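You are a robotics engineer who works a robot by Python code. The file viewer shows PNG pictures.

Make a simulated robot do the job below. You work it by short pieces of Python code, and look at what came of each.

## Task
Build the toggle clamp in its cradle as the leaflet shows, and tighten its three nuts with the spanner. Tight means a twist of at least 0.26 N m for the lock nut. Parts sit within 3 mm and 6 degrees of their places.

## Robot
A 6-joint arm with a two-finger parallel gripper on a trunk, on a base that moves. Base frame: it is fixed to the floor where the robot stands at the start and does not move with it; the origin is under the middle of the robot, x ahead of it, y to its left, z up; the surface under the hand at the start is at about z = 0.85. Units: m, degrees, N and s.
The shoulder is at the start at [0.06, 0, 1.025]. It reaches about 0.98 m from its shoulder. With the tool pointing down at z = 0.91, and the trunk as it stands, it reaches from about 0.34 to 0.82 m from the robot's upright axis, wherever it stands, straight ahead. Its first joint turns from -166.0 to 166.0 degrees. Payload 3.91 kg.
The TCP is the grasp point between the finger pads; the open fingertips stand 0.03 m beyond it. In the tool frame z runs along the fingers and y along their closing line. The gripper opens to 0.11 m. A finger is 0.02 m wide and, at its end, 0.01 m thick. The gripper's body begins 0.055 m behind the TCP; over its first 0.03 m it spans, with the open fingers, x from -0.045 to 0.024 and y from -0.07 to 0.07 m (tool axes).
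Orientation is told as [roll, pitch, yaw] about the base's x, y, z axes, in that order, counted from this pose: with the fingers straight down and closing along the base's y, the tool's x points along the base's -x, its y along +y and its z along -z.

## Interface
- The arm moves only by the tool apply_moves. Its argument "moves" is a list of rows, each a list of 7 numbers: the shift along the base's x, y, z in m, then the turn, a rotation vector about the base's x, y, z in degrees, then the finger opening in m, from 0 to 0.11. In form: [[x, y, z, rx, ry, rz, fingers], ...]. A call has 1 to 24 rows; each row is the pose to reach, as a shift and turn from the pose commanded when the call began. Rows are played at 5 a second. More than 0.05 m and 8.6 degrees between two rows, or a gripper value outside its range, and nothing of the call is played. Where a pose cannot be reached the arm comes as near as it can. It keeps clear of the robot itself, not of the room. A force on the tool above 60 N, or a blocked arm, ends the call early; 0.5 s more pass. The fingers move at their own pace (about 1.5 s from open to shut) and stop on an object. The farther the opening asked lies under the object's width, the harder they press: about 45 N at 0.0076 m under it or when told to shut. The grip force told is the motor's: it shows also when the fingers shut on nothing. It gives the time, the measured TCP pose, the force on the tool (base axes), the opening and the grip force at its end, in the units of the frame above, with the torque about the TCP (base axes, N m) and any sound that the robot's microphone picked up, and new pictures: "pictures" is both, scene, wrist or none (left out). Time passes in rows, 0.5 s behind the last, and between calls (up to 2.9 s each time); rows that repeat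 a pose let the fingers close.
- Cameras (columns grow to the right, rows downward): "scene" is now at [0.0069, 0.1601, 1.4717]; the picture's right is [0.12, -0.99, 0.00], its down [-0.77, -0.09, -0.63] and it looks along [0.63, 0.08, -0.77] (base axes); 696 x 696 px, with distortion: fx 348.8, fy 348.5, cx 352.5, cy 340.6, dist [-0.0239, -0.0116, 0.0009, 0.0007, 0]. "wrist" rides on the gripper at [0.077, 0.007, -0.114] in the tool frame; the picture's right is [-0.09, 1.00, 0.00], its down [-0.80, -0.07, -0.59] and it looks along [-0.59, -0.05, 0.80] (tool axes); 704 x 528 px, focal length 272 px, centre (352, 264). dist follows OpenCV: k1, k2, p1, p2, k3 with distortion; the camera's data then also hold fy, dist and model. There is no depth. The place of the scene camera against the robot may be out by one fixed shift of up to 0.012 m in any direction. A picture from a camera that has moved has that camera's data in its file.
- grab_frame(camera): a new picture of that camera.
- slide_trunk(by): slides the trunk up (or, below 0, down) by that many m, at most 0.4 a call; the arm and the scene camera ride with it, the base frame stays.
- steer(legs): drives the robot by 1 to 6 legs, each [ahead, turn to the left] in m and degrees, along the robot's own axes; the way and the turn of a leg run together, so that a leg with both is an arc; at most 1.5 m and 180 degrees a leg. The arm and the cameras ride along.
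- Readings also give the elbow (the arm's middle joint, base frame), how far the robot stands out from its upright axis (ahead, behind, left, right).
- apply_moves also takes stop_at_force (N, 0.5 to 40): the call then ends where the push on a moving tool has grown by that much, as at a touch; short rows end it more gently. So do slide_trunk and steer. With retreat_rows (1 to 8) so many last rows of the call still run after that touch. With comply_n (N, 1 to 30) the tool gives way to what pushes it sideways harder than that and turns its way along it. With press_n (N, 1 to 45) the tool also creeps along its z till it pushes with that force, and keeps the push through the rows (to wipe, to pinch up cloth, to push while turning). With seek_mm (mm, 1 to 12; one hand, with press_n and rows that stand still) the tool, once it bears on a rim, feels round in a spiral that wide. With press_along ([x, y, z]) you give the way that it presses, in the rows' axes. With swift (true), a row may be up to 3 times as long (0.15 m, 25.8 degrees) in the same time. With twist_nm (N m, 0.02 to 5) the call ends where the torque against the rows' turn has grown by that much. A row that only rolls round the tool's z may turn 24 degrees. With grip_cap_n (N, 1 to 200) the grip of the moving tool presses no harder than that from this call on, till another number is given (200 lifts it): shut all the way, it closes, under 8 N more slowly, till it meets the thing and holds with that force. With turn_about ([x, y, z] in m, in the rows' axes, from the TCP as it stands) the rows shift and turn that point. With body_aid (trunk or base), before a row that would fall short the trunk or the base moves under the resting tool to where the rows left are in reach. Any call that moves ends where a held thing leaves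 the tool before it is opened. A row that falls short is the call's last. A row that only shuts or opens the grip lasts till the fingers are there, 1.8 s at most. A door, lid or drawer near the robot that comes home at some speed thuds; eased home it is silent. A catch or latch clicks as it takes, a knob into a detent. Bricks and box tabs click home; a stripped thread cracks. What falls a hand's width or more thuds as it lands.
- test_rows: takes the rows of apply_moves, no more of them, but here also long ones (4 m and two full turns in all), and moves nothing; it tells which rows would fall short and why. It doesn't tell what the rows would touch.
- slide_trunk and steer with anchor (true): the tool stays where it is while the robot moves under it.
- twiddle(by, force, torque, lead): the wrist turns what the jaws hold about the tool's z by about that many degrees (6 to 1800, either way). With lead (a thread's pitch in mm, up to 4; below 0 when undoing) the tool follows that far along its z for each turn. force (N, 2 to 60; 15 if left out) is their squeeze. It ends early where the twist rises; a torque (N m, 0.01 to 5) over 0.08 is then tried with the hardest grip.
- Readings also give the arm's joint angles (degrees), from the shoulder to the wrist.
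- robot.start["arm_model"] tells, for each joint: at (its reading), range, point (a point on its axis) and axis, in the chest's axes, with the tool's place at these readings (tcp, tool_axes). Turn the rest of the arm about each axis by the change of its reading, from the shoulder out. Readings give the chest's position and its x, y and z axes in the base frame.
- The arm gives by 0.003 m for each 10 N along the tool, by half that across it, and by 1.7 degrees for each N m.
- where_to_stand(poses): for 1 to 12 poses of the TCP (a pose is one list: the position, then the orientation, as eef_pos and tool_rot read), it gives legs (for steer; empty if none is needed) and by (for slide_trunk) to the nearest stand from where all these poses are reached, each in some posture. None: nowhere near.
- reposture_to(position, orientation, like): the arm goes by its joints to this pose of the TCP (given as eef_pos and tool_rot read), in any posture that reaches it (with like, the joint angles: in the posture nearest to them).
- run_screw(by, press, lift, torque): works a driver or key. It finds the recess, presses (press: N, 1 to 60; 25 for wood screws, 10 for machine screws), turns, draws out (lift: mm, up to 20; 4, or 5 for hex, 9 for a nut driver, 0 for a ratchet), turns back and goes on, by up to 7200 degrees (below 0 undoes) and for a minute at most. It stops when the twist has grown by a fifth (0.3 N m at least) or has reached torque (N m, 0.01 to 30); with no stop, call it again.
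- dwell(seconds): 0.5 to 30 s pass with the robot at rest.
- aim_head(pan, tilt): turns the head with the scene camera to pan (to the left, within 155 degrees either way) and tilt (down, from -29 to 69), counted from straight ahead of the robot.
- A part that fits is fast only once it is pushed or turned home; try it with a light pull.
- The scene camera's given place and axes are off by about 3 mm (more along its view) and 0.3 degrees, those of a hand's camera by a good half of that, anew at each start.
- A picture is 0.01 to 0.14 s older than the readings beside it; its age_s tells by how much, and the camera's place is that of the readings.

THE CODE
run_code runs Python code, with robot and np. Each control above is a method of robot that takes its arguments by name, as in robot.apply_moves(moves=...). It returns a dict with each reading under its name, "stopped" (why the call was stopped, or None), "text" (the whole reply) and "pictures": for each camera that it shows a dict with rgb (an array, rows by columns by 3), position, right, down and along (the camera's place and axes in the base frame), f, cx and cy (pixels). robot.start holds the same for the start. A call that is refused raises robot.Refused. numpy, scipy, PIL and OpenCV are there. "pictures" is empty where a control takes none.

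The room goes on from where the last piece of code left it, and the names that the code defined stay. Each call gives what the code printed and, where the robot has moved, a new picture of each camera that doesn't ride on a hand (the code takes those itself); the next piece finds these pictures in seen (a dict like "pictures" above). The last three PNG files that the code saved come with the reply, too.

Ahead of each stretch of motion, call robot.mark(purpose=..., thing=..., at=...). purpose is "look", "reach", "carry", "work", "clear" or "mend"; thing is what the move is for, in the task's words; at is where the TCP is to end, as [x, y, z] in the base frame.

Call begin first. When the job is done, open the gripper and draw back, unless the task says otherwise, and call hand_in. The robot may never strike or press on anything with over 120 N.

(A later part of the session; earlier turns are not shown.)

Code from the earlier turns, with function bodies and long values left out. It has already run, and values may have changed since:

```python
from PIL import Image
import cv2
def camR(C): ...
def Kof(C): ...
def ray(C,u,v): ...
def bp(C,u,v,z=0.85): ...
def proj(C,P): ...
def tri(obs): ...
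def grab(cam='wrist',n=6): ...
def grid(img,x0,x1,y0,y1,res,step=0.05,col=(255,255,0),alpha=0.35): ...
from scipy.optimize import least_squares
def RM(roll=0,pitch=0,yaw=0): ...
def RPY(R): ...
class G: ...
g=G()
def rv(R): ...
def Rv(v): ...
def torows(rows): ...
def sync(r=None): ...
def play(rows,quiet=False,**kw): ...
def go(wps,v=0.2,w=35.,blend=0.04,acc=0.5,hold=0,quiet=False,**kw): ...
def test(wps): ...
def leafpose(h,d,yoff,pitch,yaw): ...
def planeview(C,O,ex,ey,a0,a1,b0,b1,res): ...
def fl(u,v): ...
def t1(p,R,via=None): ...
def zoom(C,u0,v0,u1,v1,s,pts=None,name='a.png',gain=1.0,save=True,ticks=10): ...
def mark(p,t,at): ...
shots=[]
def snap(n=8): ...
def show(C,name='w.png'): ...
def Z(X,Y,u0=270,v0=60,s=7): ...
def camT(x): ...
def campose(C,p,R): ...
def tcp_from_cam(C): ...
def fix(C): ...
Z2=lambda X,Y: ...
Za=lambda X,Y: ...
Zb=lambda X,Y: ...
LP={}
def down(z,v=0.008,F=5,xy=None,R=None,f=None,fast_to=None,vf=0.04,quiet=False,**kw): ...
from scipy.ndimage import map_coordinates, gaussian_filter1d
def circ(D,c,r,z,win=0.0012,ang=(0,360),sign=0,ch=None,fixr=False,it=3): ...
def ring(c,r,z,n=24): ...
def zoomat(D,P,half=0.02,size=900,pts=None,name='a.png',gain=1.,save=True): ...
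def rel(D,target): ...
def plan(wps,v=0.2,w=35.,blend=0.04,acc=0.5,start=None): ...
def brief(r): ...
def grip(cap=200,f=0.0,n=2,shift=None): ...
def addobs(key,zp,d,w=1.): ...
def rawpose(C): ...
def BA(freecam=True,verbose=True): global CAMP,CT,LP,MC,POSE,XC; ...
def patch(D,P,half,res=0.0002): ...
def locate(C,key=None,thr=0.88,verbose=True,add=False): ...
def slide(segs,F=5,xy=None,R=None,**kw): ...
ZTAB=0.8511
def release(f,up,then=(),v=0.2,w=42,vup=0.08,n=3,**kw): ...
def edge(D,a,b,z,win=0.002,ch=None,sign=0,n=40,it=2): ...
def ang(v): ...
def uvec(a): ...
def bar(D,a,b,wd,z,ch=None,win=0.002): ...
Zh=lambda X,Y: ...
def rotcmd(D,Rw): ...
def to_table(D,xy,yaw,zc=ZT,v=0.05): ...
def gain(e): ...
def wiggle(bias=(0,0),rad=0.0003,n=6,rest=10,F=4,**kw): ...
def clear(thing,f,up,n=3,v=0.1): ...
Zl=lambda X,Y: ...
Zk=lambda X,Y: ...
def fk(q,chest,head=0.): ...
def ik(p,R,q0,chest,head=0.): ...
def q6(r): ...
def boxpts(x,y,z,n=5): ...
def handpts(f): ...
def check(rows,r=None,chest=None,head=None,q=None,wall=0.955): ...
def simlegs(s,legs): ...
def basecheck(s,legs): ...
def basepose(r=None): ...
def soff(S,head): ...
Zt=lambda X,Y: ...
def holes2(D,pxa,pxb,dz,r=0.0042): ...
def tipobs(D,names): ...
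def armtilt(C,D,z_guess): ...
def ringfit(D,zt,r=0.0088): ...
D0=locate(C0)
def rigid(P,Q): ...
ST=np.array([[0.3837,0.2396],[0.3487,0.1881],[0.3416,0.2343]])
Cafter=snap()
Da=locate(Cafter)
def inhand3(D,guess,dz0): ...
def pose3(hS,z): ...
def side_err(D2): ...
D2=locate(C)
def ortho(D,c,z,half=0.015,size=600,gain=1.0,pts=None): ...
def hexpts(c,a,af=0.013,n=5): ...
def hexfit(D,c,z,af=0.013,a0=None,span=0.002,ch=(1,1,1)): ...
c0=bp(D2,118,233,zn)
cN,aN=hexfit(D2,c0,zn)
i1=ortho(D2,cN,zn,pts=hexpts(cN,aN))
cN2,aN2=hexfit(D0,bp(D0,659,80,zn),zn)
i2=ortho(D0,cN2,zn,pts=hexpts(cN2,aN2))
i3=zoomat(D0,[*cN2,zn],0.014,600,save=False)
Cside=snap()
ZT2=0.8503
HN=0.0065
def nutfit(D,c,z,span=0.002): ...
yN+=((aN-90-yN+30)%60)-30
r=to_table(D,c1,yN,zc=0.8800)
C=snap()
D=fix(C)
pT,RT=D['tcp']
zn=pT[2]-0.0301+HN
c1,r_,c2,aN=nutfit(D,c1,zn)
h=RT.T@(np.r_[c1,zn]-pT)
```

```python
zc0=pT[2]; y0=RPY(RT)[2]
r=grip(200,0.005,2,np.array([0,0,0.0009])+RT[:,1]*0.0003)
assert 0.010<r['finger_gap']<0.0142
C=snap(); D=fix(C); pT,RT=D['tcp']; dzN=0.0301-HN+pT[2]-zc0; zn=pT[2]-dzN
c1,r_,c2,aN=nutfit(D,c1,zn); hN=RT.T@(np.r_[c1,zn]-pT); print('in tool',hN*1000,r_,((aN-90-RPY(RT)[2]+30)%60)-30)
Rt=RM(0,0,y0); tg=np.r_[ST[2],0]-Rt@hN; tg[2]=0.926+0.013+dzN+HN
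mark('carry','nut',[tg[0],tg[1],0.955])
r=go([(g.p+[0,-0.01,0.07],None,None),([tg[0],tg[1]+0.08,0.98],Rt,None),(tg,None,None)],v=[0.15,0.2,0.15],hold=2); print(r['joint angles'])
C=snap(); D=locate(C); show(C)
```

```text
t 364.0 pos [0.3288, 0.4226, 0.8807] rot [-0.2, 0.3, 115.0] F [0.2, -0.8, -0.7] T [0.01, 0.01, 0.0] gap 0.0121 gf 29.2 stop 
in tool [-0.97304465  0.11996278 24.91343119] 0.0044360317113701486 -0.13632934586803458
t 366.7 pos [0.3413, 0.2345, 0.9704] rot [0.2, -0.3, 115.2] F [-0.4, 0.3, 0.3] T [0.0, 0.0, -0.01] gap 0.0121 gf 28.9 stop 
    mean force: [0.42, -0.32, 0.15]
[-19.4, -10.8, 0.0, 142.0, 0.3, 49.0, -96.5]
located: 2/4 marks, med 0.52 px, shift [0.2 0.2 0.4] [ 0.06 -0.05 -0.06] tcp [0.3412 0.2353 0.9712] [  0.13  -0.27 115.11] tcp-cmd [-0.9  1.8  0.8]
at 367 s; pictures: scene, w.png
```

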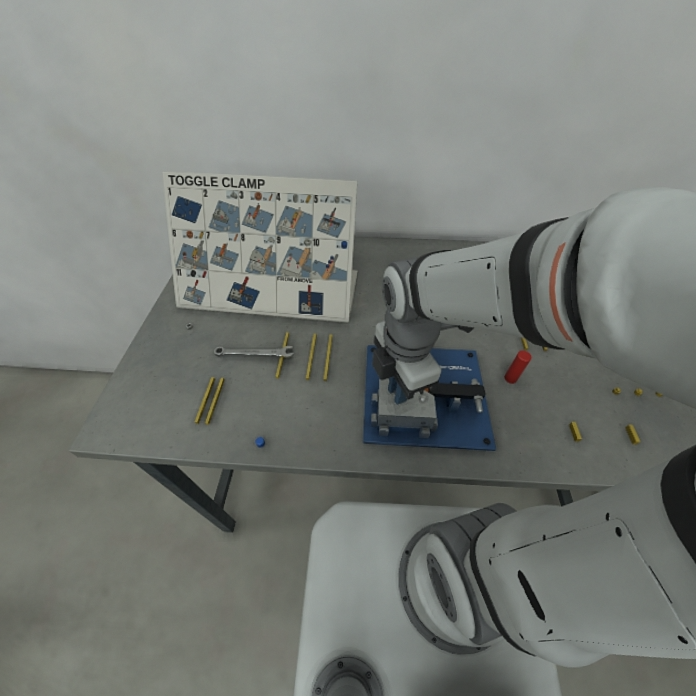

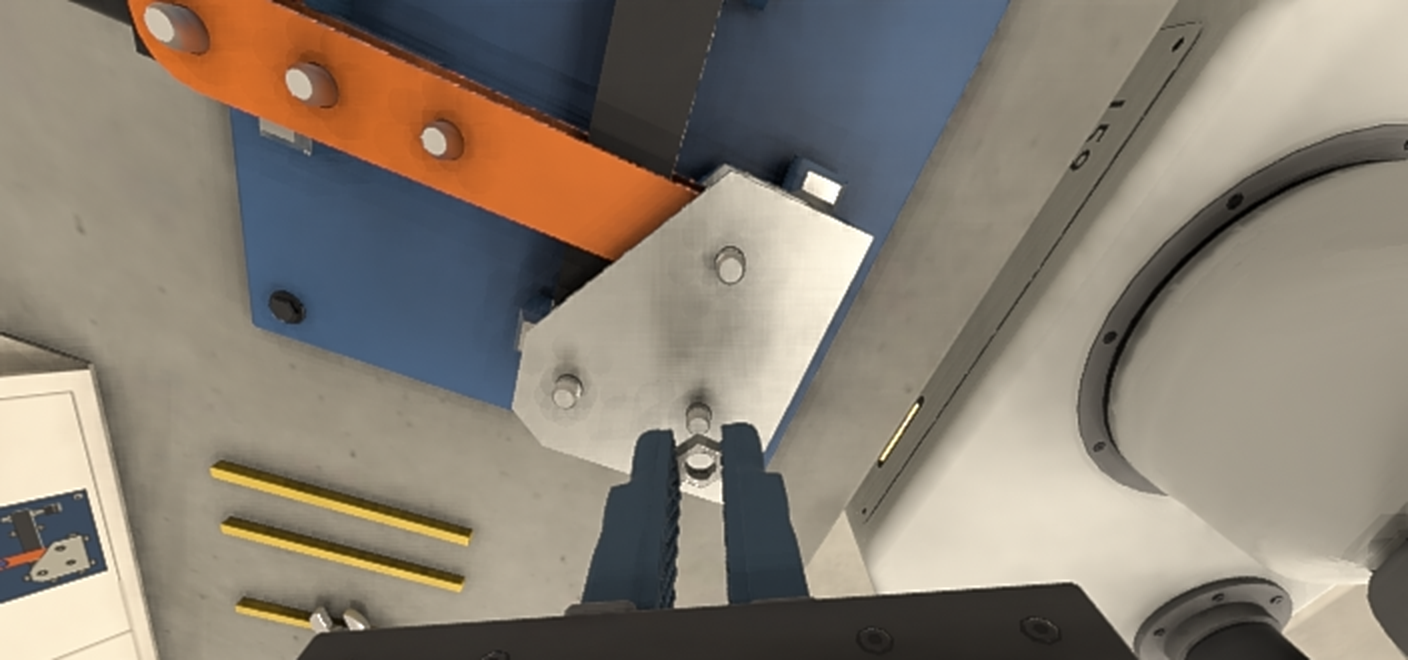

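```python
TP={'A':np.r_[ST[0],0.926],'B':np.r_[ST[1],0.926],'C':np.r_[ST[2],0.926],'P1':np.array([0.4273,0.1866,0.921]),'P2':np.array([0.4574,0.1861,0.921]),'P3':np.array([0.4856,0.1855,0.921])}
def tipsee(D,names,win=0.001):
    o={}
    for n in names:
        P=TP[n]; r0=0.003 if len(n)==1 else 0.00285; ch=(1,1,1) if len(n)==1 else (0,0.3,1)
        c,rr,q=circ(D,P,r0,P[2],win=0.0016,ch=ch,sign=-1,fixr=True); c,rr,q=circ(D,c,r0,P[2],win=0.0005,ch=ch,sign=-1); o[n]=(c,rr,q)
    return o
def tipview(D,o,name='a.png'):
    ims=[zoomat(D,[*c,TP[n][2]],0.008,300,pts=ring(c,rr,TP[n][2],12),save=False) for n,(c,rr,q) in o.items()]
    return np.hstack(ims)
Df=fix(C); o=tipsee(Df,TP); print({n:(((c-TP[n][:2])*1000).round(2).tolist(),round(rr*1000,2),round(q,2)) for n,(c,rr,q) in o.items()})
o2=tipsee(Da,TP); print({n:(((c-TP[n][:2])*1000).round(2).tolist(),round(rr*1000,2),round(q,2)) for n,(c,rr,q) in o2.items()})
Ds=locate(Cside); o3=tipsee(Ds,['A','B','C','P1']); print({n:(((c-TP[n][:2])*1000).round(2).tolist(),round(rr*1000,2),round(q,2)) for n,(c,rr,q) in o3.items()})
v3=tipview(Ds,o3); Image.fromarray(np.vstack([tipview(Df,o),tipview(Da,o2),np.hstack([v3,np.zeros((300,600,3),np.uint8)])])).save('a.png')
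```

```text
{'A': ([0.27, -0.96], np.float64(2.92), 0.03), 'B': ([0.55, -0.67], np.float64(2.98), 0.02), 'C': ([0.44, -1.03], np.float64(2.88), 0.05), 'P1': ([-0.25, -0.5], np.float64(2.77), 0.02), 'P2': ([-0.42, -0.48], np.float64(2.76), 0.03), 'P3': ([-0.69, -0.39], np.float64(2.76), 0.02)}
{'A': ([-0.06, 0.1], np.float64(3.08), 0.05), 'B': ([0.15, 0.09], np.float64(3.02), 0.05), 'C': ([0.01, -0.08], np.float64(3.0), 0.03), 'P1': ([-0.07, -0.08], np.float64(2.84), 0.05), 'P2': ([0.0, -0.08], np.float64(2.86), 0.03), 'P3': ([0.05, -0.02], np.float64(2.92), 0.07)}
located: 3/4 marks, med 0.54 px, shift [-0.8  0.3 -0.5] [-0.07  0.    0.03] tcp [0.3455 0.2157 0.9872] [-1.2000e-01 -2.3000e-01  1.7888e+02] tcp-cmd [ 0.5 -0.8 -0. ]
{'A': ([0.81, -0.1], np.float64(2.95), 0.03), 'B': ([1.21, 0.27], np.float64(2.89), 0.05), 'C': ([1.08, -0.07], np.float64(2.92), 0.04), 'P1': ([0.12, 0.12], np.float64(2.73), 0.02)}
at 367 s; pictures: a.png
```

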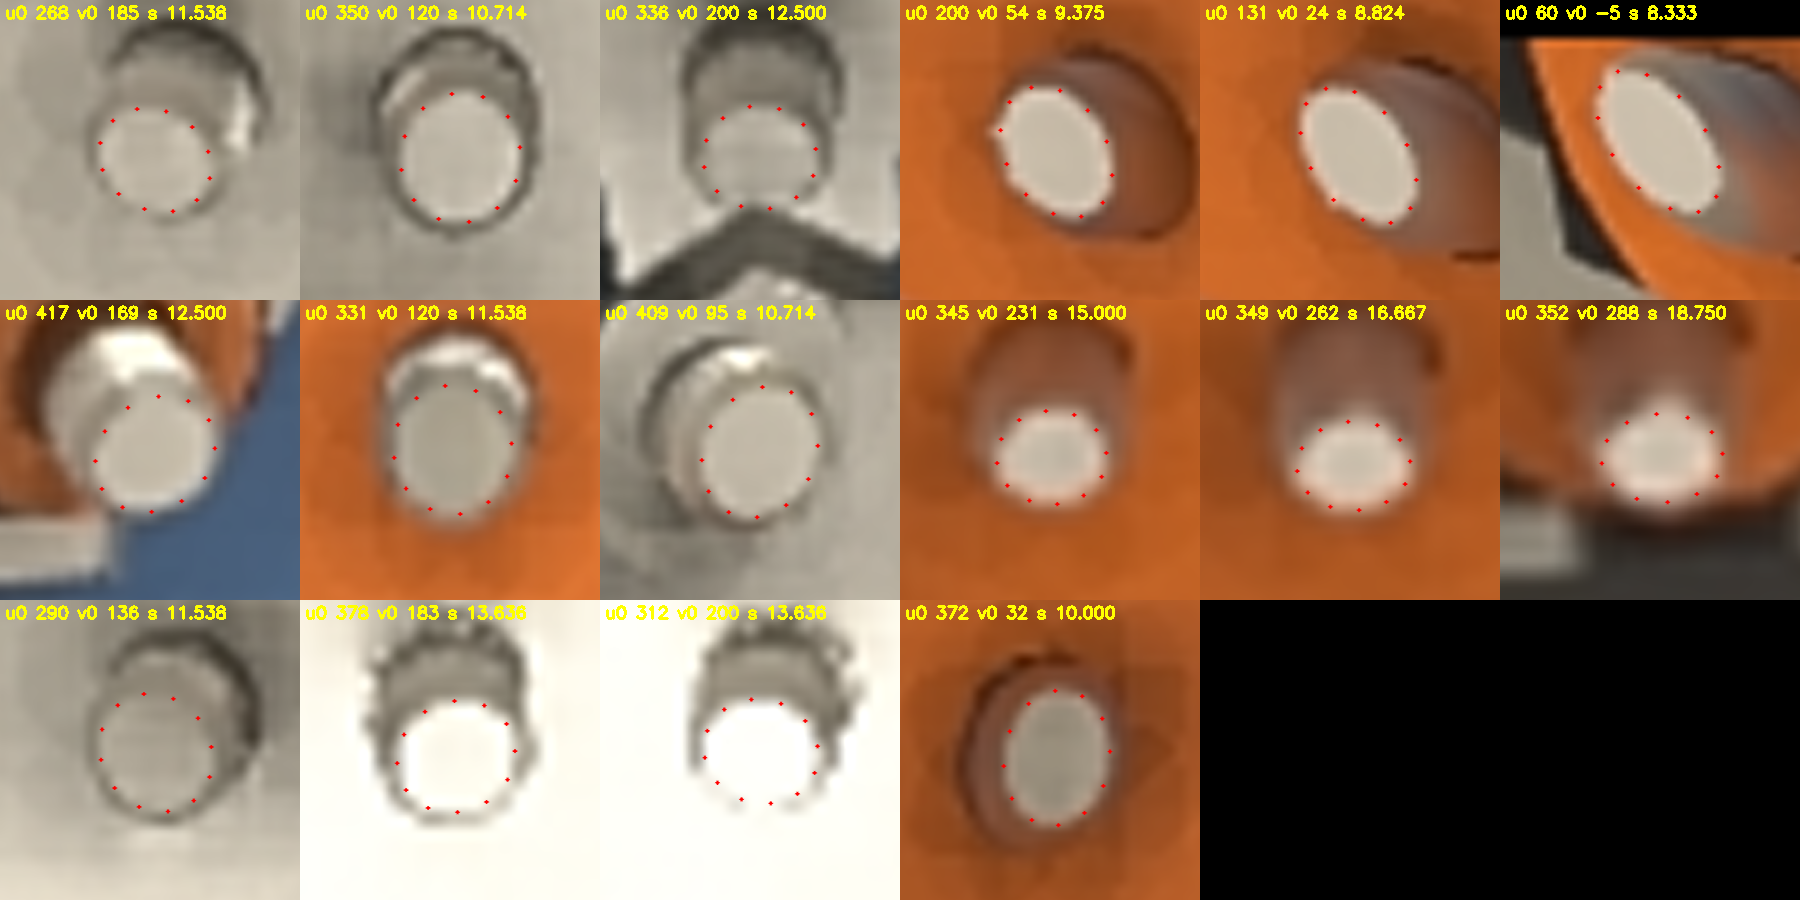

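```python
views=[]
def addview(Cx,Dx,names,lm=True):
    o=tipsee(Dx,names); ob={n:proj(Dx,[*c,TP[n][2]])[0] for n,(c,rr,q) in o.items() if q<0.075}
    views.append(dict(C=Cx,p0=rawpose(Cx),ob=ob,lm=[x for x in Dx.get('obs',[]) if 'tip' not in x[0] and x[0][0]!='P'] if lm else []))
addview(C,Df,TP,False); addview(Cafter,Da,TP); addview(Cside,Ds,['A','B','C','P1'])
for i,nm in((68,['A','B']),(73,['A','B','C']),(79,['A','C'])): addview(shots[i],locate(shots[i],verbose=False),nm)
K0={'f':272.,'cx':352.,'cy':264.}; nms=list(TP)
def fun(x):
    T={n:x[3*i:3*i+3] for i,n in enumerate(nms)}; out=[]
    for k,v in enumerate(views):
        d=x[18+6*k:24+6*k]; c=campose(K0,v['p0'][0]+d[:3],Rv(d[3:])@v['p0'][1])
        for n,uv in v['ob'].items(): out+=list((proj(c,T[n])[0]-uv)/0.15)
        for n,u,w in v['lm']: out+=list((proj(c,LP[n])[0]-[u,w])/0.5)
        out+=list(d[:3]/0.0007)+list(d[3:]/0.07)
    out+=[(T['A'][2]-T['B'][2])/1e-4,(T['A'][2]-T['C'][2])/1e-4,(T['P1'][2]-T['P2'][2])/1.5e-4,(T['P2'][2]-T['P3'][2])/1.5e-4]
    return np.array(out)
s=least_squares(fun,np.r_[np.concatenate([TP[n] for n in nms]),np.zeros(6*len(views))],x_scale=[1e-3]*18+([1e-3]*3+[.1]*3)*len(views),loss='soft_l1')
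for i,n in enumerate(nms): print(n,s.x[3*i:3*i+3].round(5))
print((s.x[18:].reshape(-1,6)*[1e3,1e3,1e3,1,1,1]).round(2),np.sqrt((s.fun**2).mean()))
TPn={n:s.x[3*i:3*i+3] for i,n in enumerate(nms)}
print([round(np.linalg.norm(TPn[a]-TPn[b])*1000,2) for a,b in('AB','BC','AC',('P1','P2'),('P2','P3'))])
```

```text
A [0.384   0.23963 0.92538]
B [0.34889 0.18794 0.92536]
C [0.34169 0.23428 0.92538]
P1 [0.42727 0.18638 0.9211 ]
P2 [0.45738 0.18587 0.92112]
P3 [0.48548 0.18534 0.92114]
[[-0.12  0.2   1.08 -0.01 -0.01 -0.04]
 [-0.14  0.2  -0.33  0.04 -0.01  0.02]
 [-1.01 -0.01  0.62  0.01 -0.01  0.01]
 [ 0.63  0.51  0.18 -0.03  0.01 -0.01]
 [ 0.21 -0.19 -0.16  0.01  0.03  0.01]
 [ 0.32 -0.71  0.15  0.   -0.03  0.02]] 0.5244221031866237
[np.float64(62.49), np.float64(46.9), np.float64(42.64), np.float64(30.12), np.float64(28.1)]
at 367 s; pictures: none, as the robot has not moved
```

```python
cen=(TPn['A']+TPn['B']+TPn['C'])/3
TP={n:cen+(TPn[n]-cen)*0.9962 for n in nms}
def loc2(C,names=None,verbose=True,D0_=None):
    p0,R0_=rawpose(C); D=D0_ or campose(C,p0,R0_); names=names or nms
    for it in range(2):
        ok=[n for n in names if (lambda uv:8<uv[0]<696 and 5<uv[1]<285)(proj(D,TP[n])[0])]
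        o=tipsee(D,ok); ob={n:proj(D,[*c,TP[n][2]])[0] for n,(c,rr,q) in o.items() if q<0.08 and abs(rr-(0.00295 if len(n)==1 else 0.0028))<0.00022}
        def f(x):
            c=campose(K0,p0+x[:3],Rv(x[3:])@R0_); return np.r_[np.concatenate([(proj(c,TP[n])[0]-uv)/0.15 for n,uv in ob.items()]),x[:3]/0.001,x[3:]/0.07]
        s=least_squares(f,np.zeros(6),x_scale=[1e-3]*3+[.1]*3,loss='soft_l1'); D=campose(C,p0+s.x[:3],Rv(s.x[3:])@R0_)
    if verbose: print('loc2',list(ob),'res px',np.round(np.linalg.norm(s.fun[:2*len(ob)].reshape(-1,2),axis=1)*0.15,2),'shift',(s.x[:3]*1000).round(2),'tcp',D['tcp'][0].round(5),RPY(D['tcp'][1]).round(2))
    return D
D=loc2(C); pT,RT=D['tcp']
P=pT+RT@hN; c1,r_,q=circ(D,P,0.0042,P[2],win=0.001); print('nut bore',(c1-P[:2])*1000,r_,q)
bot=P+RT[:,2]*HN; e=TP['C'][:2]-bot[:2]; print('err',e*1000,bot[2])
zoomat(D,P,0.016,800,pts=np.r_[ring(P,0.0042,P[2]),np.c_[hexpts(P,RPY(RT)[2]+90),np.full(30,P[2])]])
```

```text
loc2 ['A', 'B', 'C', 'P1', 'P2', 'P3'] res px [0.08 0.05 0.07 0.02 0.01 0.02] shift [-0.15  0.42  0.49] tcp [0.34091 0.23555 0.9713 ] [  0.2   -0.23 115.13]
nut bore [-0.16690741  0.06570581] 0.004456464215717359 0.07300212811743448
err [ 1.52378512 -2.21770265] 0.9398884820181931
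at 367 s; pictures: a.png
```

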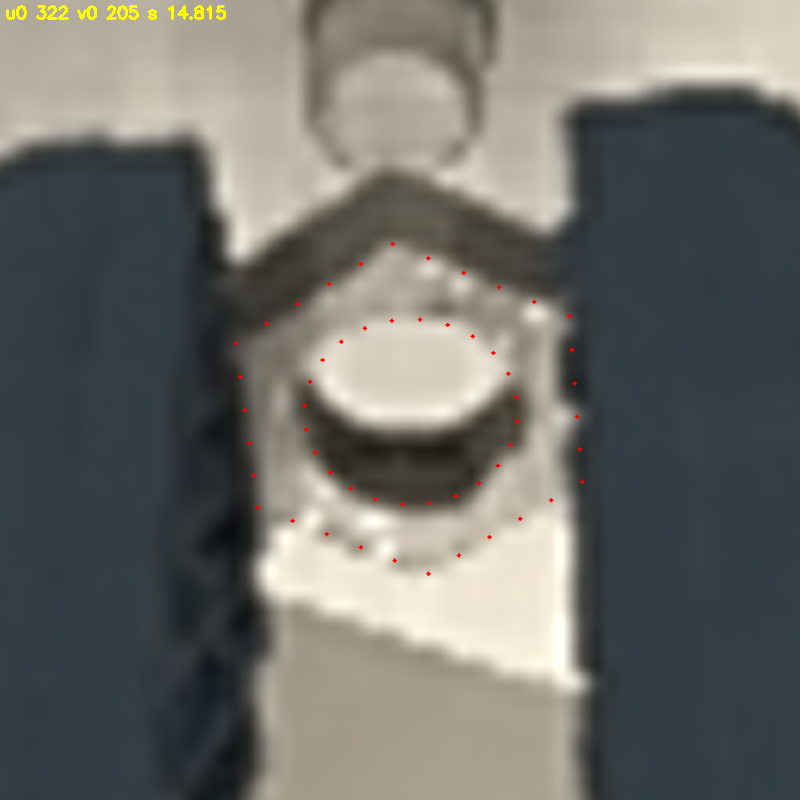

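```python
zb=bot[2]; yw=RPY(RT)[2]; hp=hexpts(bot,yw+90,n=1)
V=sorted(hp,key=lambda v:-(v-bot[:2])@RT[:2,0])[:3]
e1=edge(D,V[0]*0.9+V[1]*0.1,V[0]*0.35+V[1]*0.65,zb,win=0.001,ch=(1,1,1)); e2=edge(D,V[0]*0.9+V[2]*0.1,V[0]*0.35+V[2]*0.65,zb,win=0.001,ch=(1,1,1))
for (a_,b_),v in((e1,V[1]),(e2,V[2])):
    n=(V[0]+v)/2-bot[:2]; n/=np.linalg.norm(n); print('flat dist',((a_+b_)/2-bot[:2])@n*1000)
zoomat(D,P,0.016,800,pts=np.r_[ring(bot,0.0044,zb),np.c_[hexpts(bot,yw+90),np.full(30,zb)]])
```

```text
flat dist 6.492480948218711
flat dist 6.646176677756396
at 367 s; pictures: a.png
```

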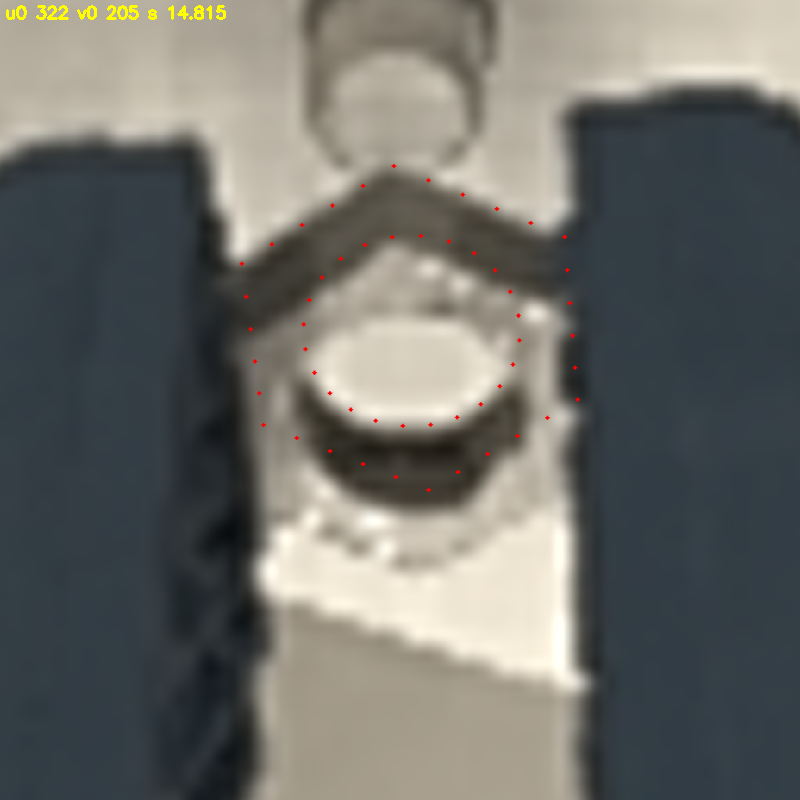

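```python
hB=hN+[0,0,HN]
def nuterr(D,n):
    pT,RT=D['tcp']; bot=pT+RT@hB; e=TP[n][:2]-bot[:2]; print('err',(e*1000).round(2),'bottom above tip',round((bot[2]-TP[n][2])*1000,2)); return e,bot[2]-TP[n][2]
e,dzz=nuterr(D,'C'); p=g.p+np.r_[gain(e),-(dzz-0.003)]
r=go([(p,None,None)],v=0.03,acc=0.2,hold=1)
C=snap(); D=loc2(C,['A','B','P1','P2','P3']); e,dzz=nuterr(D,'C')
```

```text
err [ 1.52 -2.22] bottom above tip 14.51
t 367.6 pos [0.3425, 0.2331, 0.9589] rot [0.2, -0.3, 115.2] F [-0.7, -1.1, -0.5] T [0.0, 0.0, -0.01] gap 0.0121 gf 29.4 stop 
loc2 ['A', 'B', 'P1', 'P2', 'P3'] res px [0.08 0.09 0.06 0.07 0.1 ] shift [ 0.04  0.27 -0.02] tcp [0.34235 0.23348 0.95863] [  0.19  -0.25 115.14]
err [ 0.08 -0.17] bottom above tip 1.84
at 368 s; pictures: scene
```

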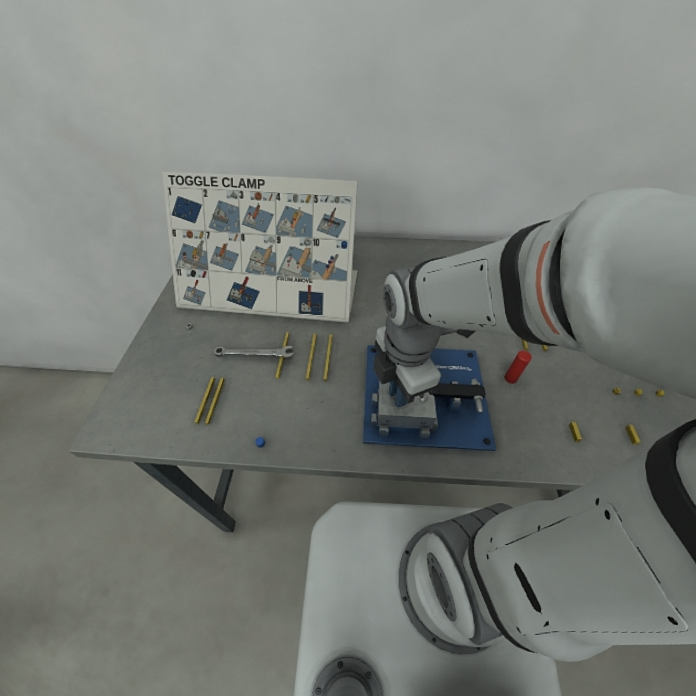

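```python
r=slide([(g.p[2]-0.011,0.005)],F=4); print(r['text'])
C=snap(); D=loc2(C,['A','B','P1','P2','P3']); e,dzz=nuterr(D,'C')
P=D['tcp'][0]+D['tcp'][1]@hN
zoomat(D,P,0.016,800,pts=np.r_[ring(P,0.0044,P[2]),ring(TP['C'],0.003,TP['C'][2])])
```

```text
t 369.5 pos [0.3428, 0.2313, 0.9553] rot [0.2, -0.3, 115.2] F [-0.1, 0.0, 1.8] T [0.02, 0.01, 0.01] gap 0.0121 gf 28.9 stop stopped in row 7: the force on the tool changed by as much as was aske
t: 369.5
eef_pos: [0.3428, 0.2313, 0.9553]
tool_rot: [0.2, -0.3, 115.2]
force: [-0.1, 0.0, 1.8]
torque: [0.02, 0.01, 0.01]
finger_gap: 0.0121
finger_force: 28.9
joint angles: [-18.7, -9.0, 0.0, 143.5, 0.4, 45.7, -97.3]
elbow: [0.0658, 0.143, 1.3953]
joints allow a turn about the tool's z of: [270.0, -70.0]
trunk travel left (down, up): [-0.417, 0.193]
robot x, y, heading: [0.0353, 0.1519, -0.6]
stands out: [0.372, 0.26, 0.263, 0.263]
chest position: [0.0299, 0.1494, 0.9919]
chest axes: [[0.9999, -0.0101, 0.0], [0.0101, 0.9999, 0.0], [0.0, 0.0, 1.0]]
head pan, tilt: [3.1, 49.9]
stopped in row 7: the force on the tool changed by as much as was asked; the commanded pose now lies on the row's line, as far along as the tool got
loc2 ['A', 'B', 'P1', 'P2', 'P3'] res px [0.03 0.08 0.1  0.02 0.07] shift [-0.65  0.84  0.47] tcp [0.34195 0.2325  0.95508] [  0.14  -0.26 115.13]
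err [0.46 0.8 ] bottom above tip -1.71
at 369 s; pictures: scene, a.png
```

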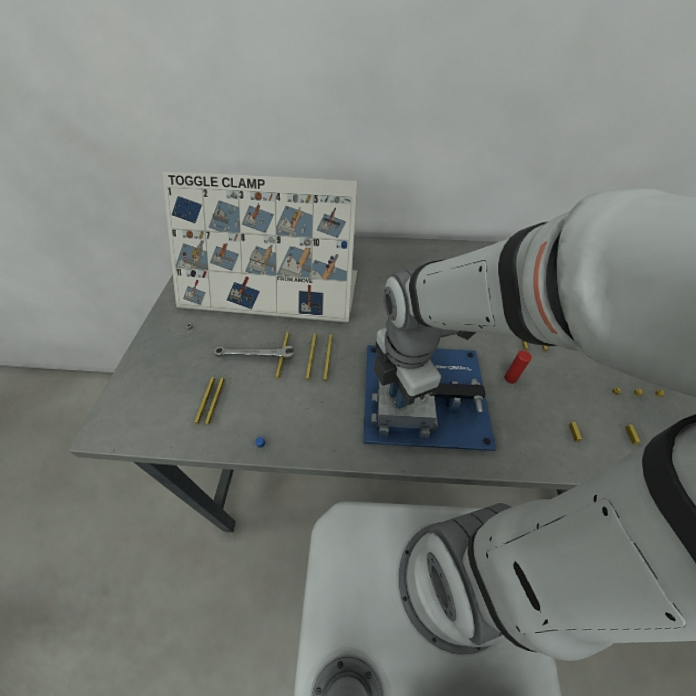

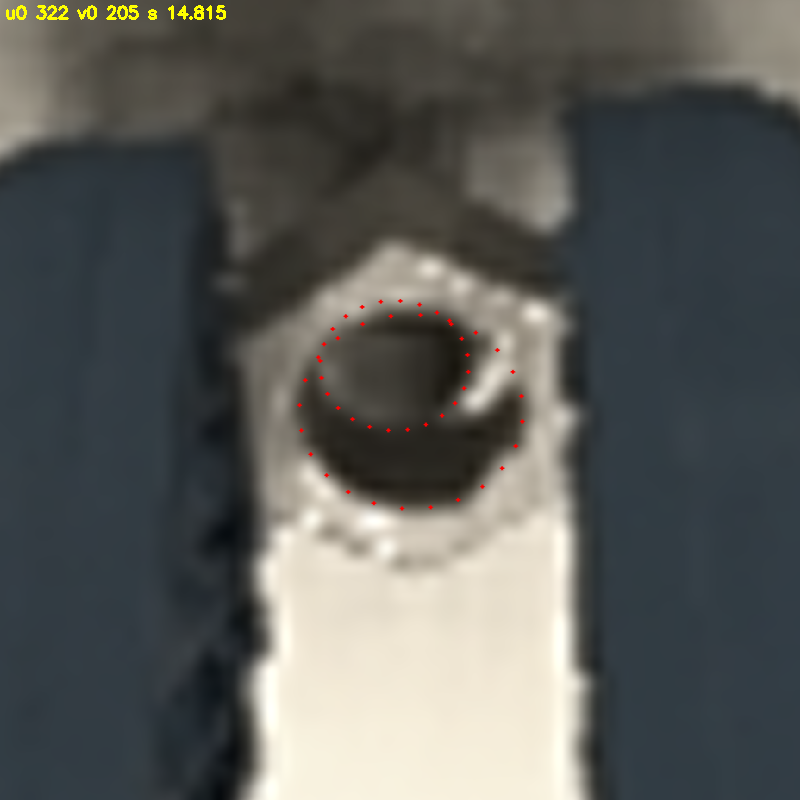

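```python
p0=g.p.copy(); d=gain(e)*0.85
rows=[(p0+np.r_[d*k,-z/1000],g.R,g.f) for k,z in[(0.5,0),(1,0.3),(1,1.0),(1,2),(1,3),(1,4),(1,5),(1,6)]]
r=play(rows,stop_at_force=4)
C=snap(); D=loc2(C,['A','B','P1','P2','P3']); e,dzz=nuterr(D,'C')
P=D['tcp'][0]+D['tcp'][1]@hN
zoomat(D,P,0.016,800,pts=np.r_[ring(P,0.0044,P[2]),ring(TP['C'],0.003,TP['C'][2])])
```

```text
t 371.1 pos [0.3432, 0.2321, 0.9548] rot [0.2, -0.3, 115.2] F [0.4, 0.8, 0.2] T [-0.01, -0.01, -0.01] gap 0.0121 gf 29.2 stop stopped in row 5: the force on the tool changed by as much as was aske
loc2 ['A', 'B', 'P1', 'P2', 'P3'] res px [0.02 0.02 0.08 0.04 0.09] shift [-0.4  -0.03  0.03] tcp [0.34295 0.23258 0.95511] [  0.13  -0.28 115.13]
err [-0.55  0.71] bottom above tip -1.68
at 371 s; pictures: scene, a.png
```

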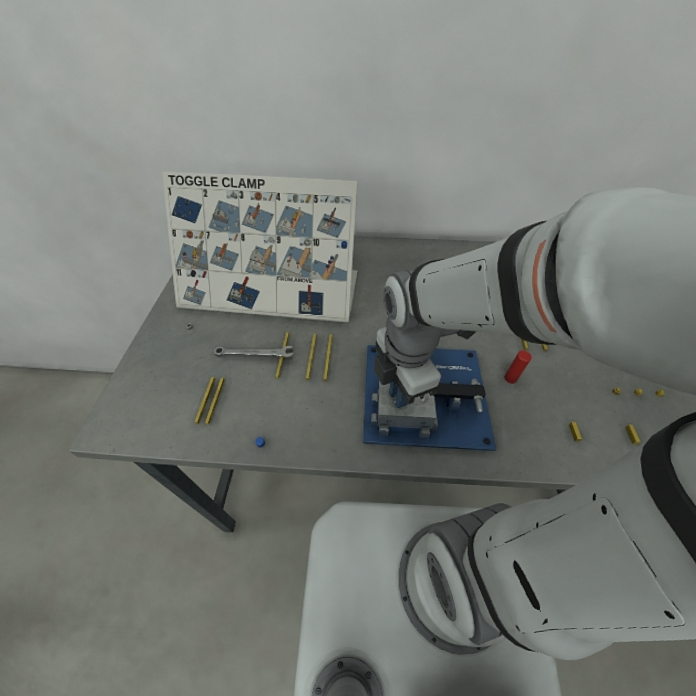

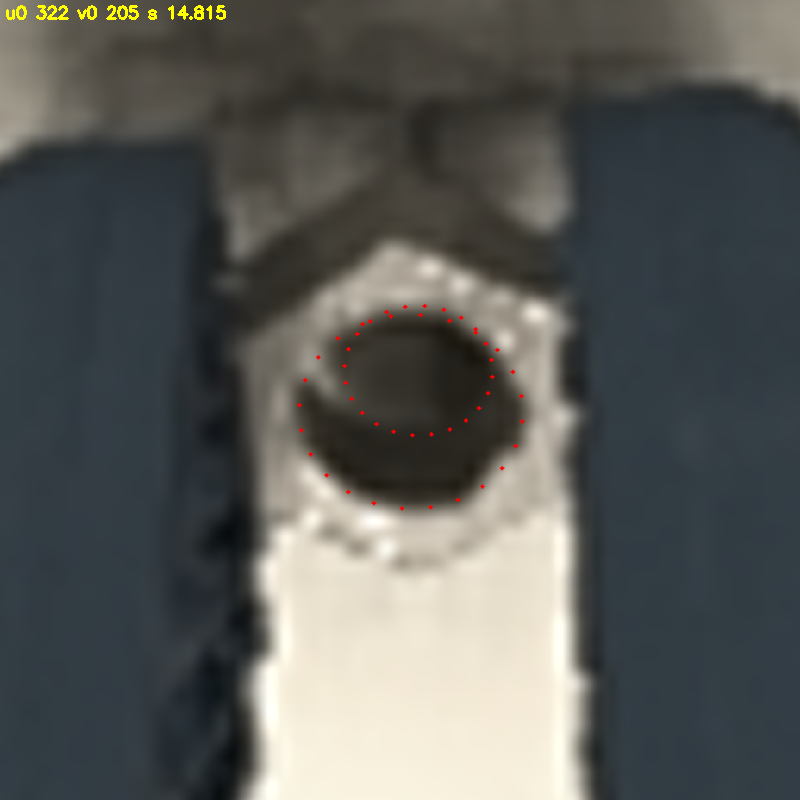

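```python
def rollrows(total,step,about,shift=(0,0,0),lead=0.0,p0=None,R0=None,f=None):
    """roll about the tool's z through the point 'about' (tool frame); + is clockwise from above"""
    p0=g.p if p0 is None else p0; R0=g.R if R0 is None else R0; f=g.f if f is None else f
    n=int(np.ceil(abs(total)/step-1e-9)); c=p0+R0@np.r_[about[:2],0]; out=[]
    for i in range(1,n+1):
        a=total*i/n; R=R0@Rv([0,0,a]); out.append((c-R@np.r_[about[:2],0]+np.array(shift)*min(1,i/2)+R0[:,2]*lead*a/360,R,f))
    return out
mark('work','nut',g.p-[0,0,0.001])
rows=rollrows(240,20,hN,np.r_[gain(e)*0.6,0])
try:
    r=play(rows,press_n=4,twist_nm=0.12)
except robot.Refused as ex:
    print('refused',ex)
else:
    print(r['text']); C=snap(); show(C); D=loc2(C,['A','B','P1','P2','P3']); e,dzz=nuterr(D,'C')
```

```text
t 374.4 pos [0.3426, 0.2333, 0.951] rot [-0.4, 0.1, -125.1] F [-4.5, -0.6, 3.4] T [0.0, 0.05, 0.08] gap 0.0121 gf 29.1 stop 
t: 374.4
eef_pos: [0.3426, 0.2333, 0.951]
tool_rot: [-0.4, 0.1, -125.1]
force: [-4.5, -0.6, 3.4]
torque: [0.0, 0.05, 0.08]
finger_gap: 0.0121
finger_force: 29.1
joint angles: [-19.0, -8.4, 0.0, 143.7, 0.5, 44.9, 143.1]
elbow: [0.0703, 0.1424, 1.3947]
joints allow a turn about the tool's z of: [30.0, -310.0]
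trunk travel left (down, up): [-0.417, 0.193]
robot x, y, heading: [0.0353, 0.1519, -0.6]
stands out: [0.385, 0.26, 0.263, 0.263]
chest position: [0.0295, 0.1494, 0.9919]
chest axes: [[0.9999, -0.0101, 0.0004], [0.0101, 0.9999, 0.0], [-0.0004, 0.0, 1.0]]
head pan, tilt: [3.1, 49.9]
loc2 ['P1', 'P2', 'P3'] res px [0.04 0.04 0.06] shift [-0.76  0.71  0.17] tcp [0.34168 0.23397 0.95132] [-4.1000e-01  8.0000e-02 -1.2507e+02]
err [0.69 0.95] bottom above tip -5.48
at 374 s; pictures: scene, w.png
```

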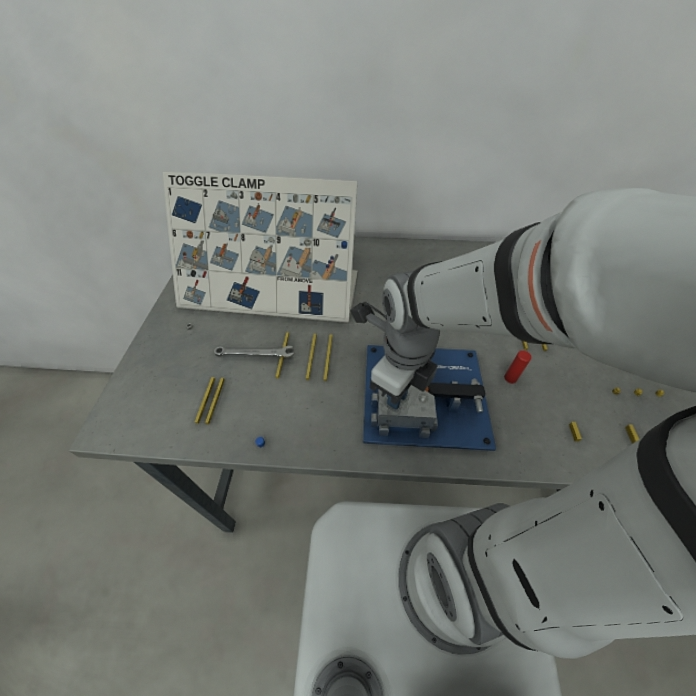

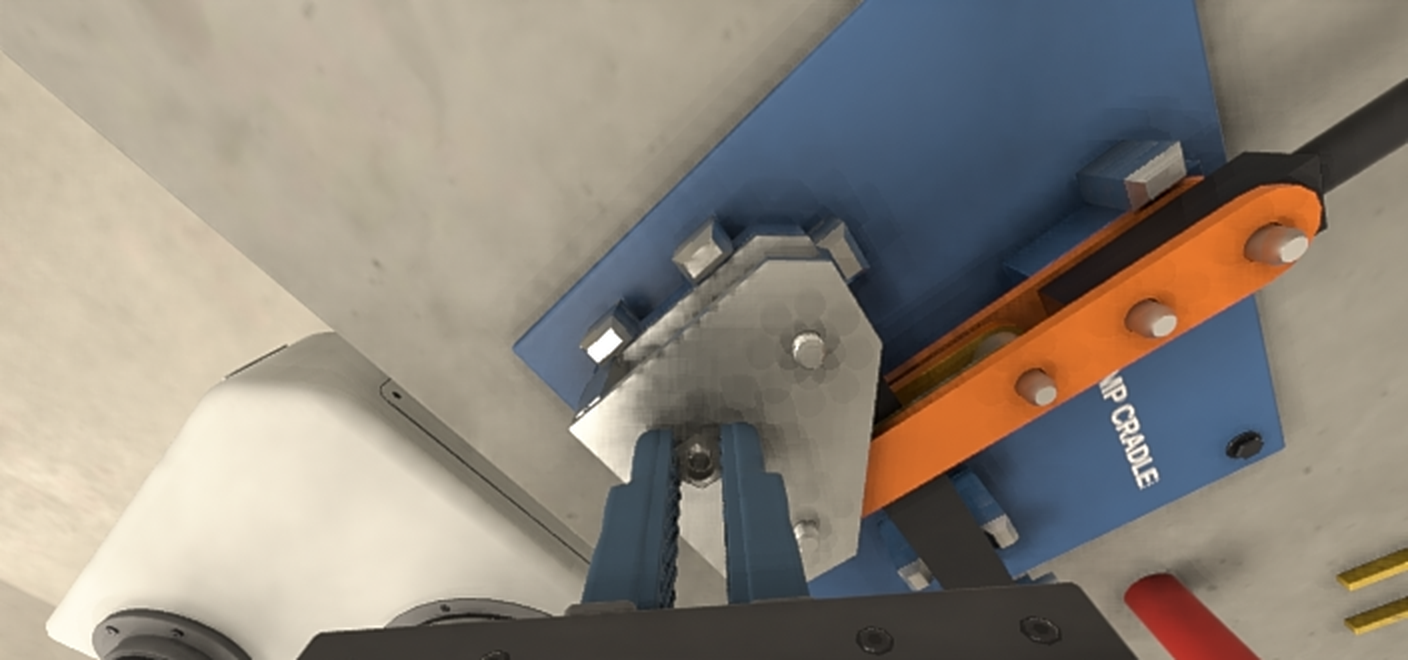

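```python
P=D['tcp'][0]+D['tcp'][1]@hN
i1=zoomat(D,P,0.016,800,pts=np.r_[ring(P,0.0044,P[2]),ring(TP['C'],0.003,TP['C'][2])],gain=1.6,save=False)
i2=zoomat(D,TP['A'],0.016,800,pts=np.r_[ring(TP['A'],0.003,TP['C'][2])],gain=1.0,save=False)
Image.fromarray(np.hstack([i1,i2])).save('a.png')
```

```text
at 374 s; pictures: a.png
```

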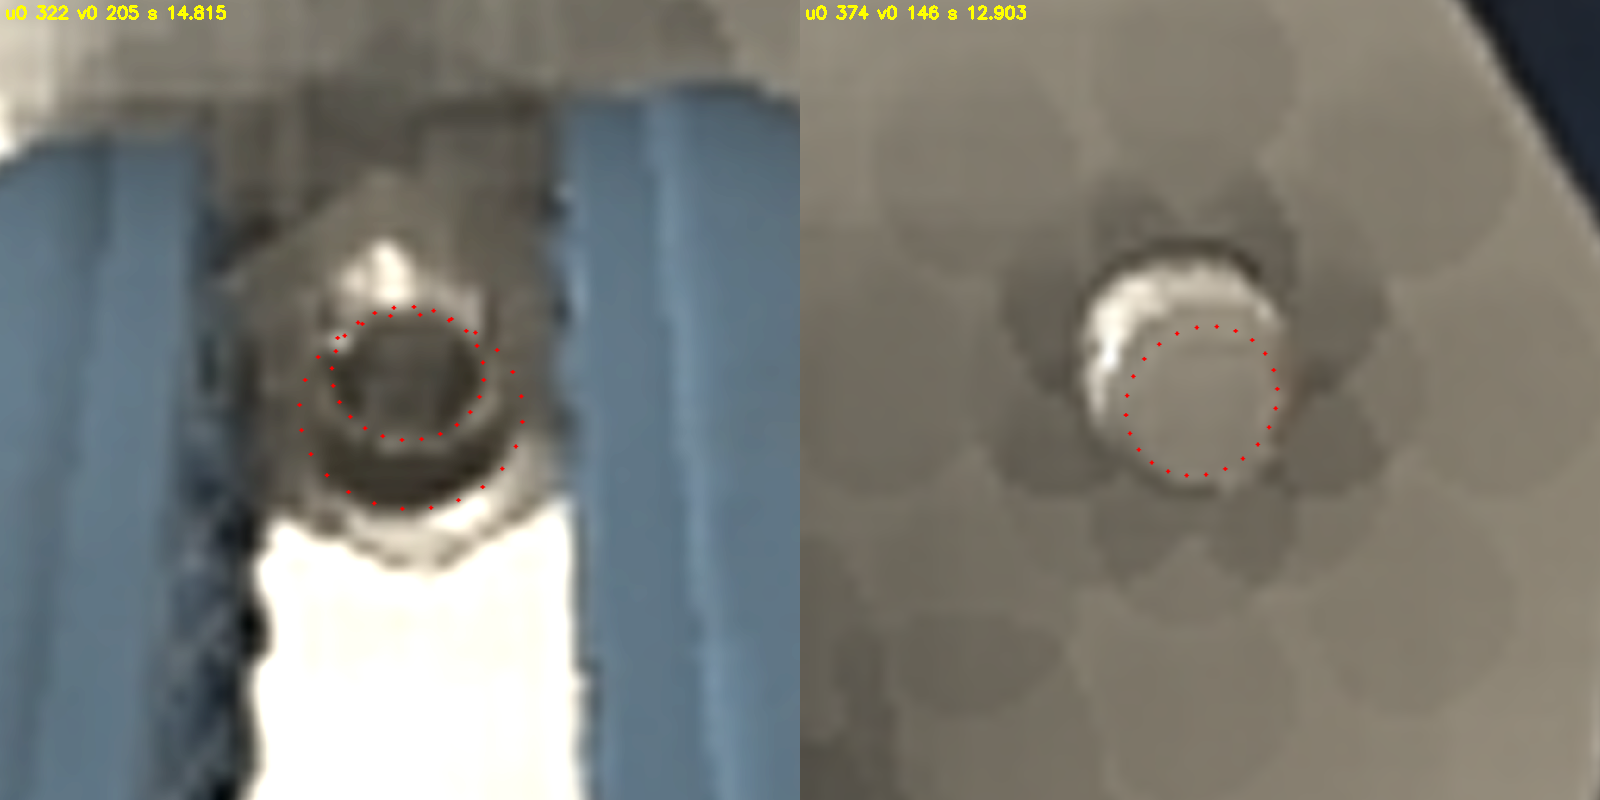

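```python
mark('work','nut',g.p-[0,0,0.004])
r=robot.twiddle(by=1500,force=15,lead=1.25); g.last=r; print(r['text'])
sync(); g.f=r['finger_gap']
C=snap(); show(C)
```

```text
t: 437.2
eef_pos: [0.3418, 0.2341, 0.9478]
tool_rot: [-1.0, 0.6, -135.8]
force: [0.3, 0.2, -0.8]
mean force: [-0.05, 0.12, -0.41]
torque: [-0.01, 0.02, -0.02]
finger_gap: 0.0208
finger_force: 0.1
joint angles: [-18.4, -8.2, 0.0, 144.2, 1.5, 43.9, 152.5]
elbow: [0.0728, 0.143, 1.3944]
trunk travel left (down, up): [-0.417, 0.193]
robot x, y, heading: [0.0353, 0.1519, -0.6]
stands out: [0.397, 0.26, 0.263, 0.263]
chest position: [0.0299, 0.1494, 0.9919]
chest axes: [[0.9999, -0.0101, 0.0], [0.0101, 0.9999, 0.0], [0.0, 0.0, 1.0]]
head pan, tilt: [3.1, 49.9]
fingers rolled: 1090.0
strokes: 7
at 437 s; pictures: scene, w.png
```

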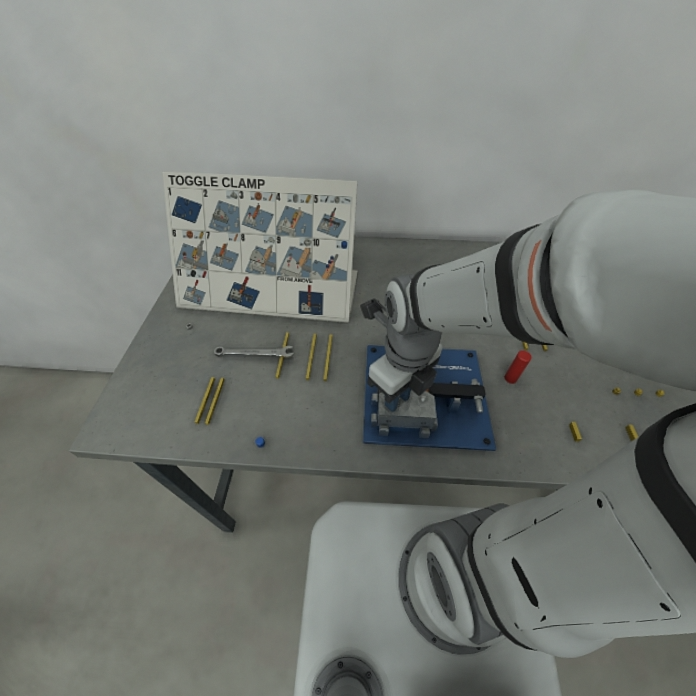

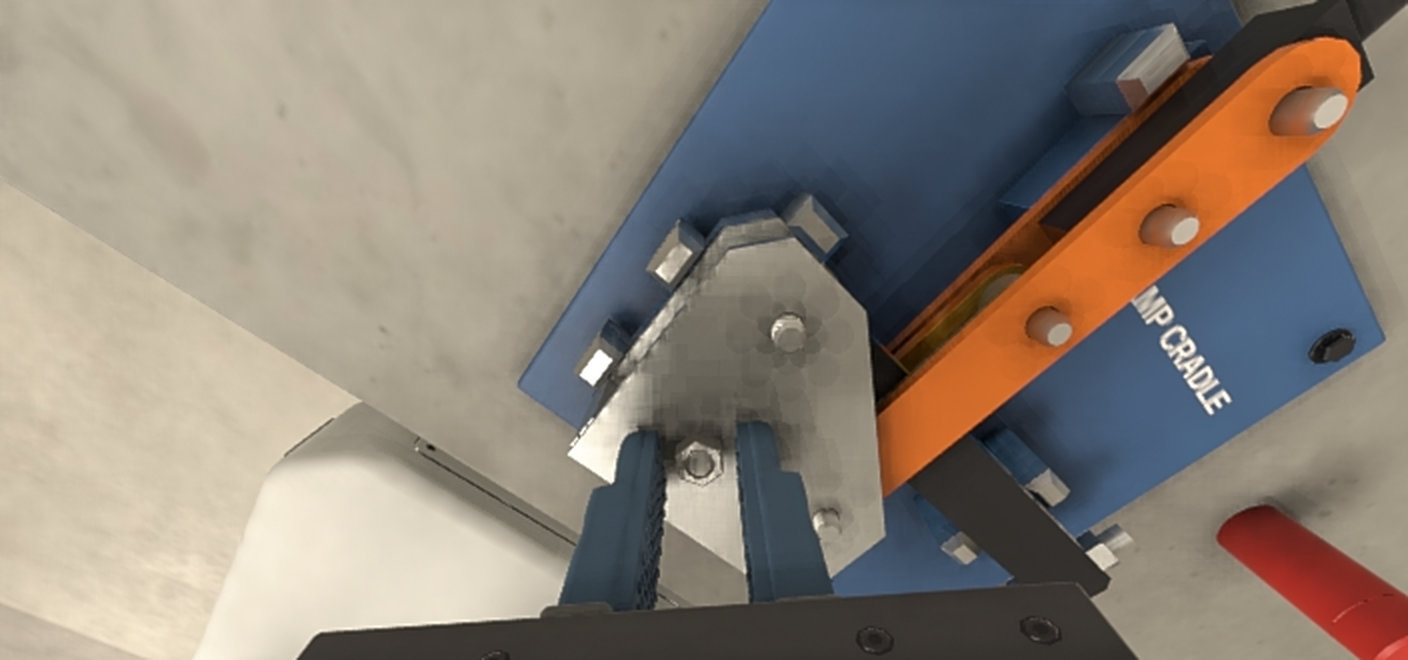

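```python
print(r['stopped'],[k for k in r])
D=loc2(C); pT,RT=D['tcp']
zs=0.9235
for zs in (0.9235,0.9245):
    c2,aN=hexfit(D,TP['C'],zs,span=0.0005); print(zs,(c2-TP['C'][:2])*1000,aN, 'along tool x',(c2-TP['C'][:2])@RT[:2,0]*1000)
i1=zoomat(D,TP['C'],0.014,800,pts=np.r_[ring(TP['C'],0.003,TP['C'][2],12),np.c_[hexpts(TP['C'],aN),np.full(30,0.9235)]],gain=1.2,save=False)
i2=zoomat(D,TP['C'],0.014,800,gain=1.2,save=False)
Image.fromarray(np.hstack([i1,i2])).save('a.png')
```

```text
None ['stopped', 'text', 't', 'eef_pos', 'tool_rot', 'force', 'mean force', 'torque', 'finger_gap', 'finger_force', 'joint angles', 'elbow', 'trunk travel left (down, up)', 'robot x, y, heading', 'stands out', 'chest position', 'chest axes', 'head pan, tilt', 'fingers rolled', 'strokes', 'pictures']
loc2 ['B', 'C', 'P1', 'P2', 'P3'] res px [0.5  0.38 0.06 0.06 0.06] shift [-0.57 -0.22 -0.57] tcp [0.3415  0.23326 0.94766] [  -0.93    0.54 -135.88]
0.9235 [-0.59001309 -0.14328093] 14.018720918789164 along tool x -0.5233071763105295
0.9245 [ 0.00459513 -0.26911967] 20.588137703231112 along tool x -0.1840295393860641
at 437 s; pictures: a.png
```

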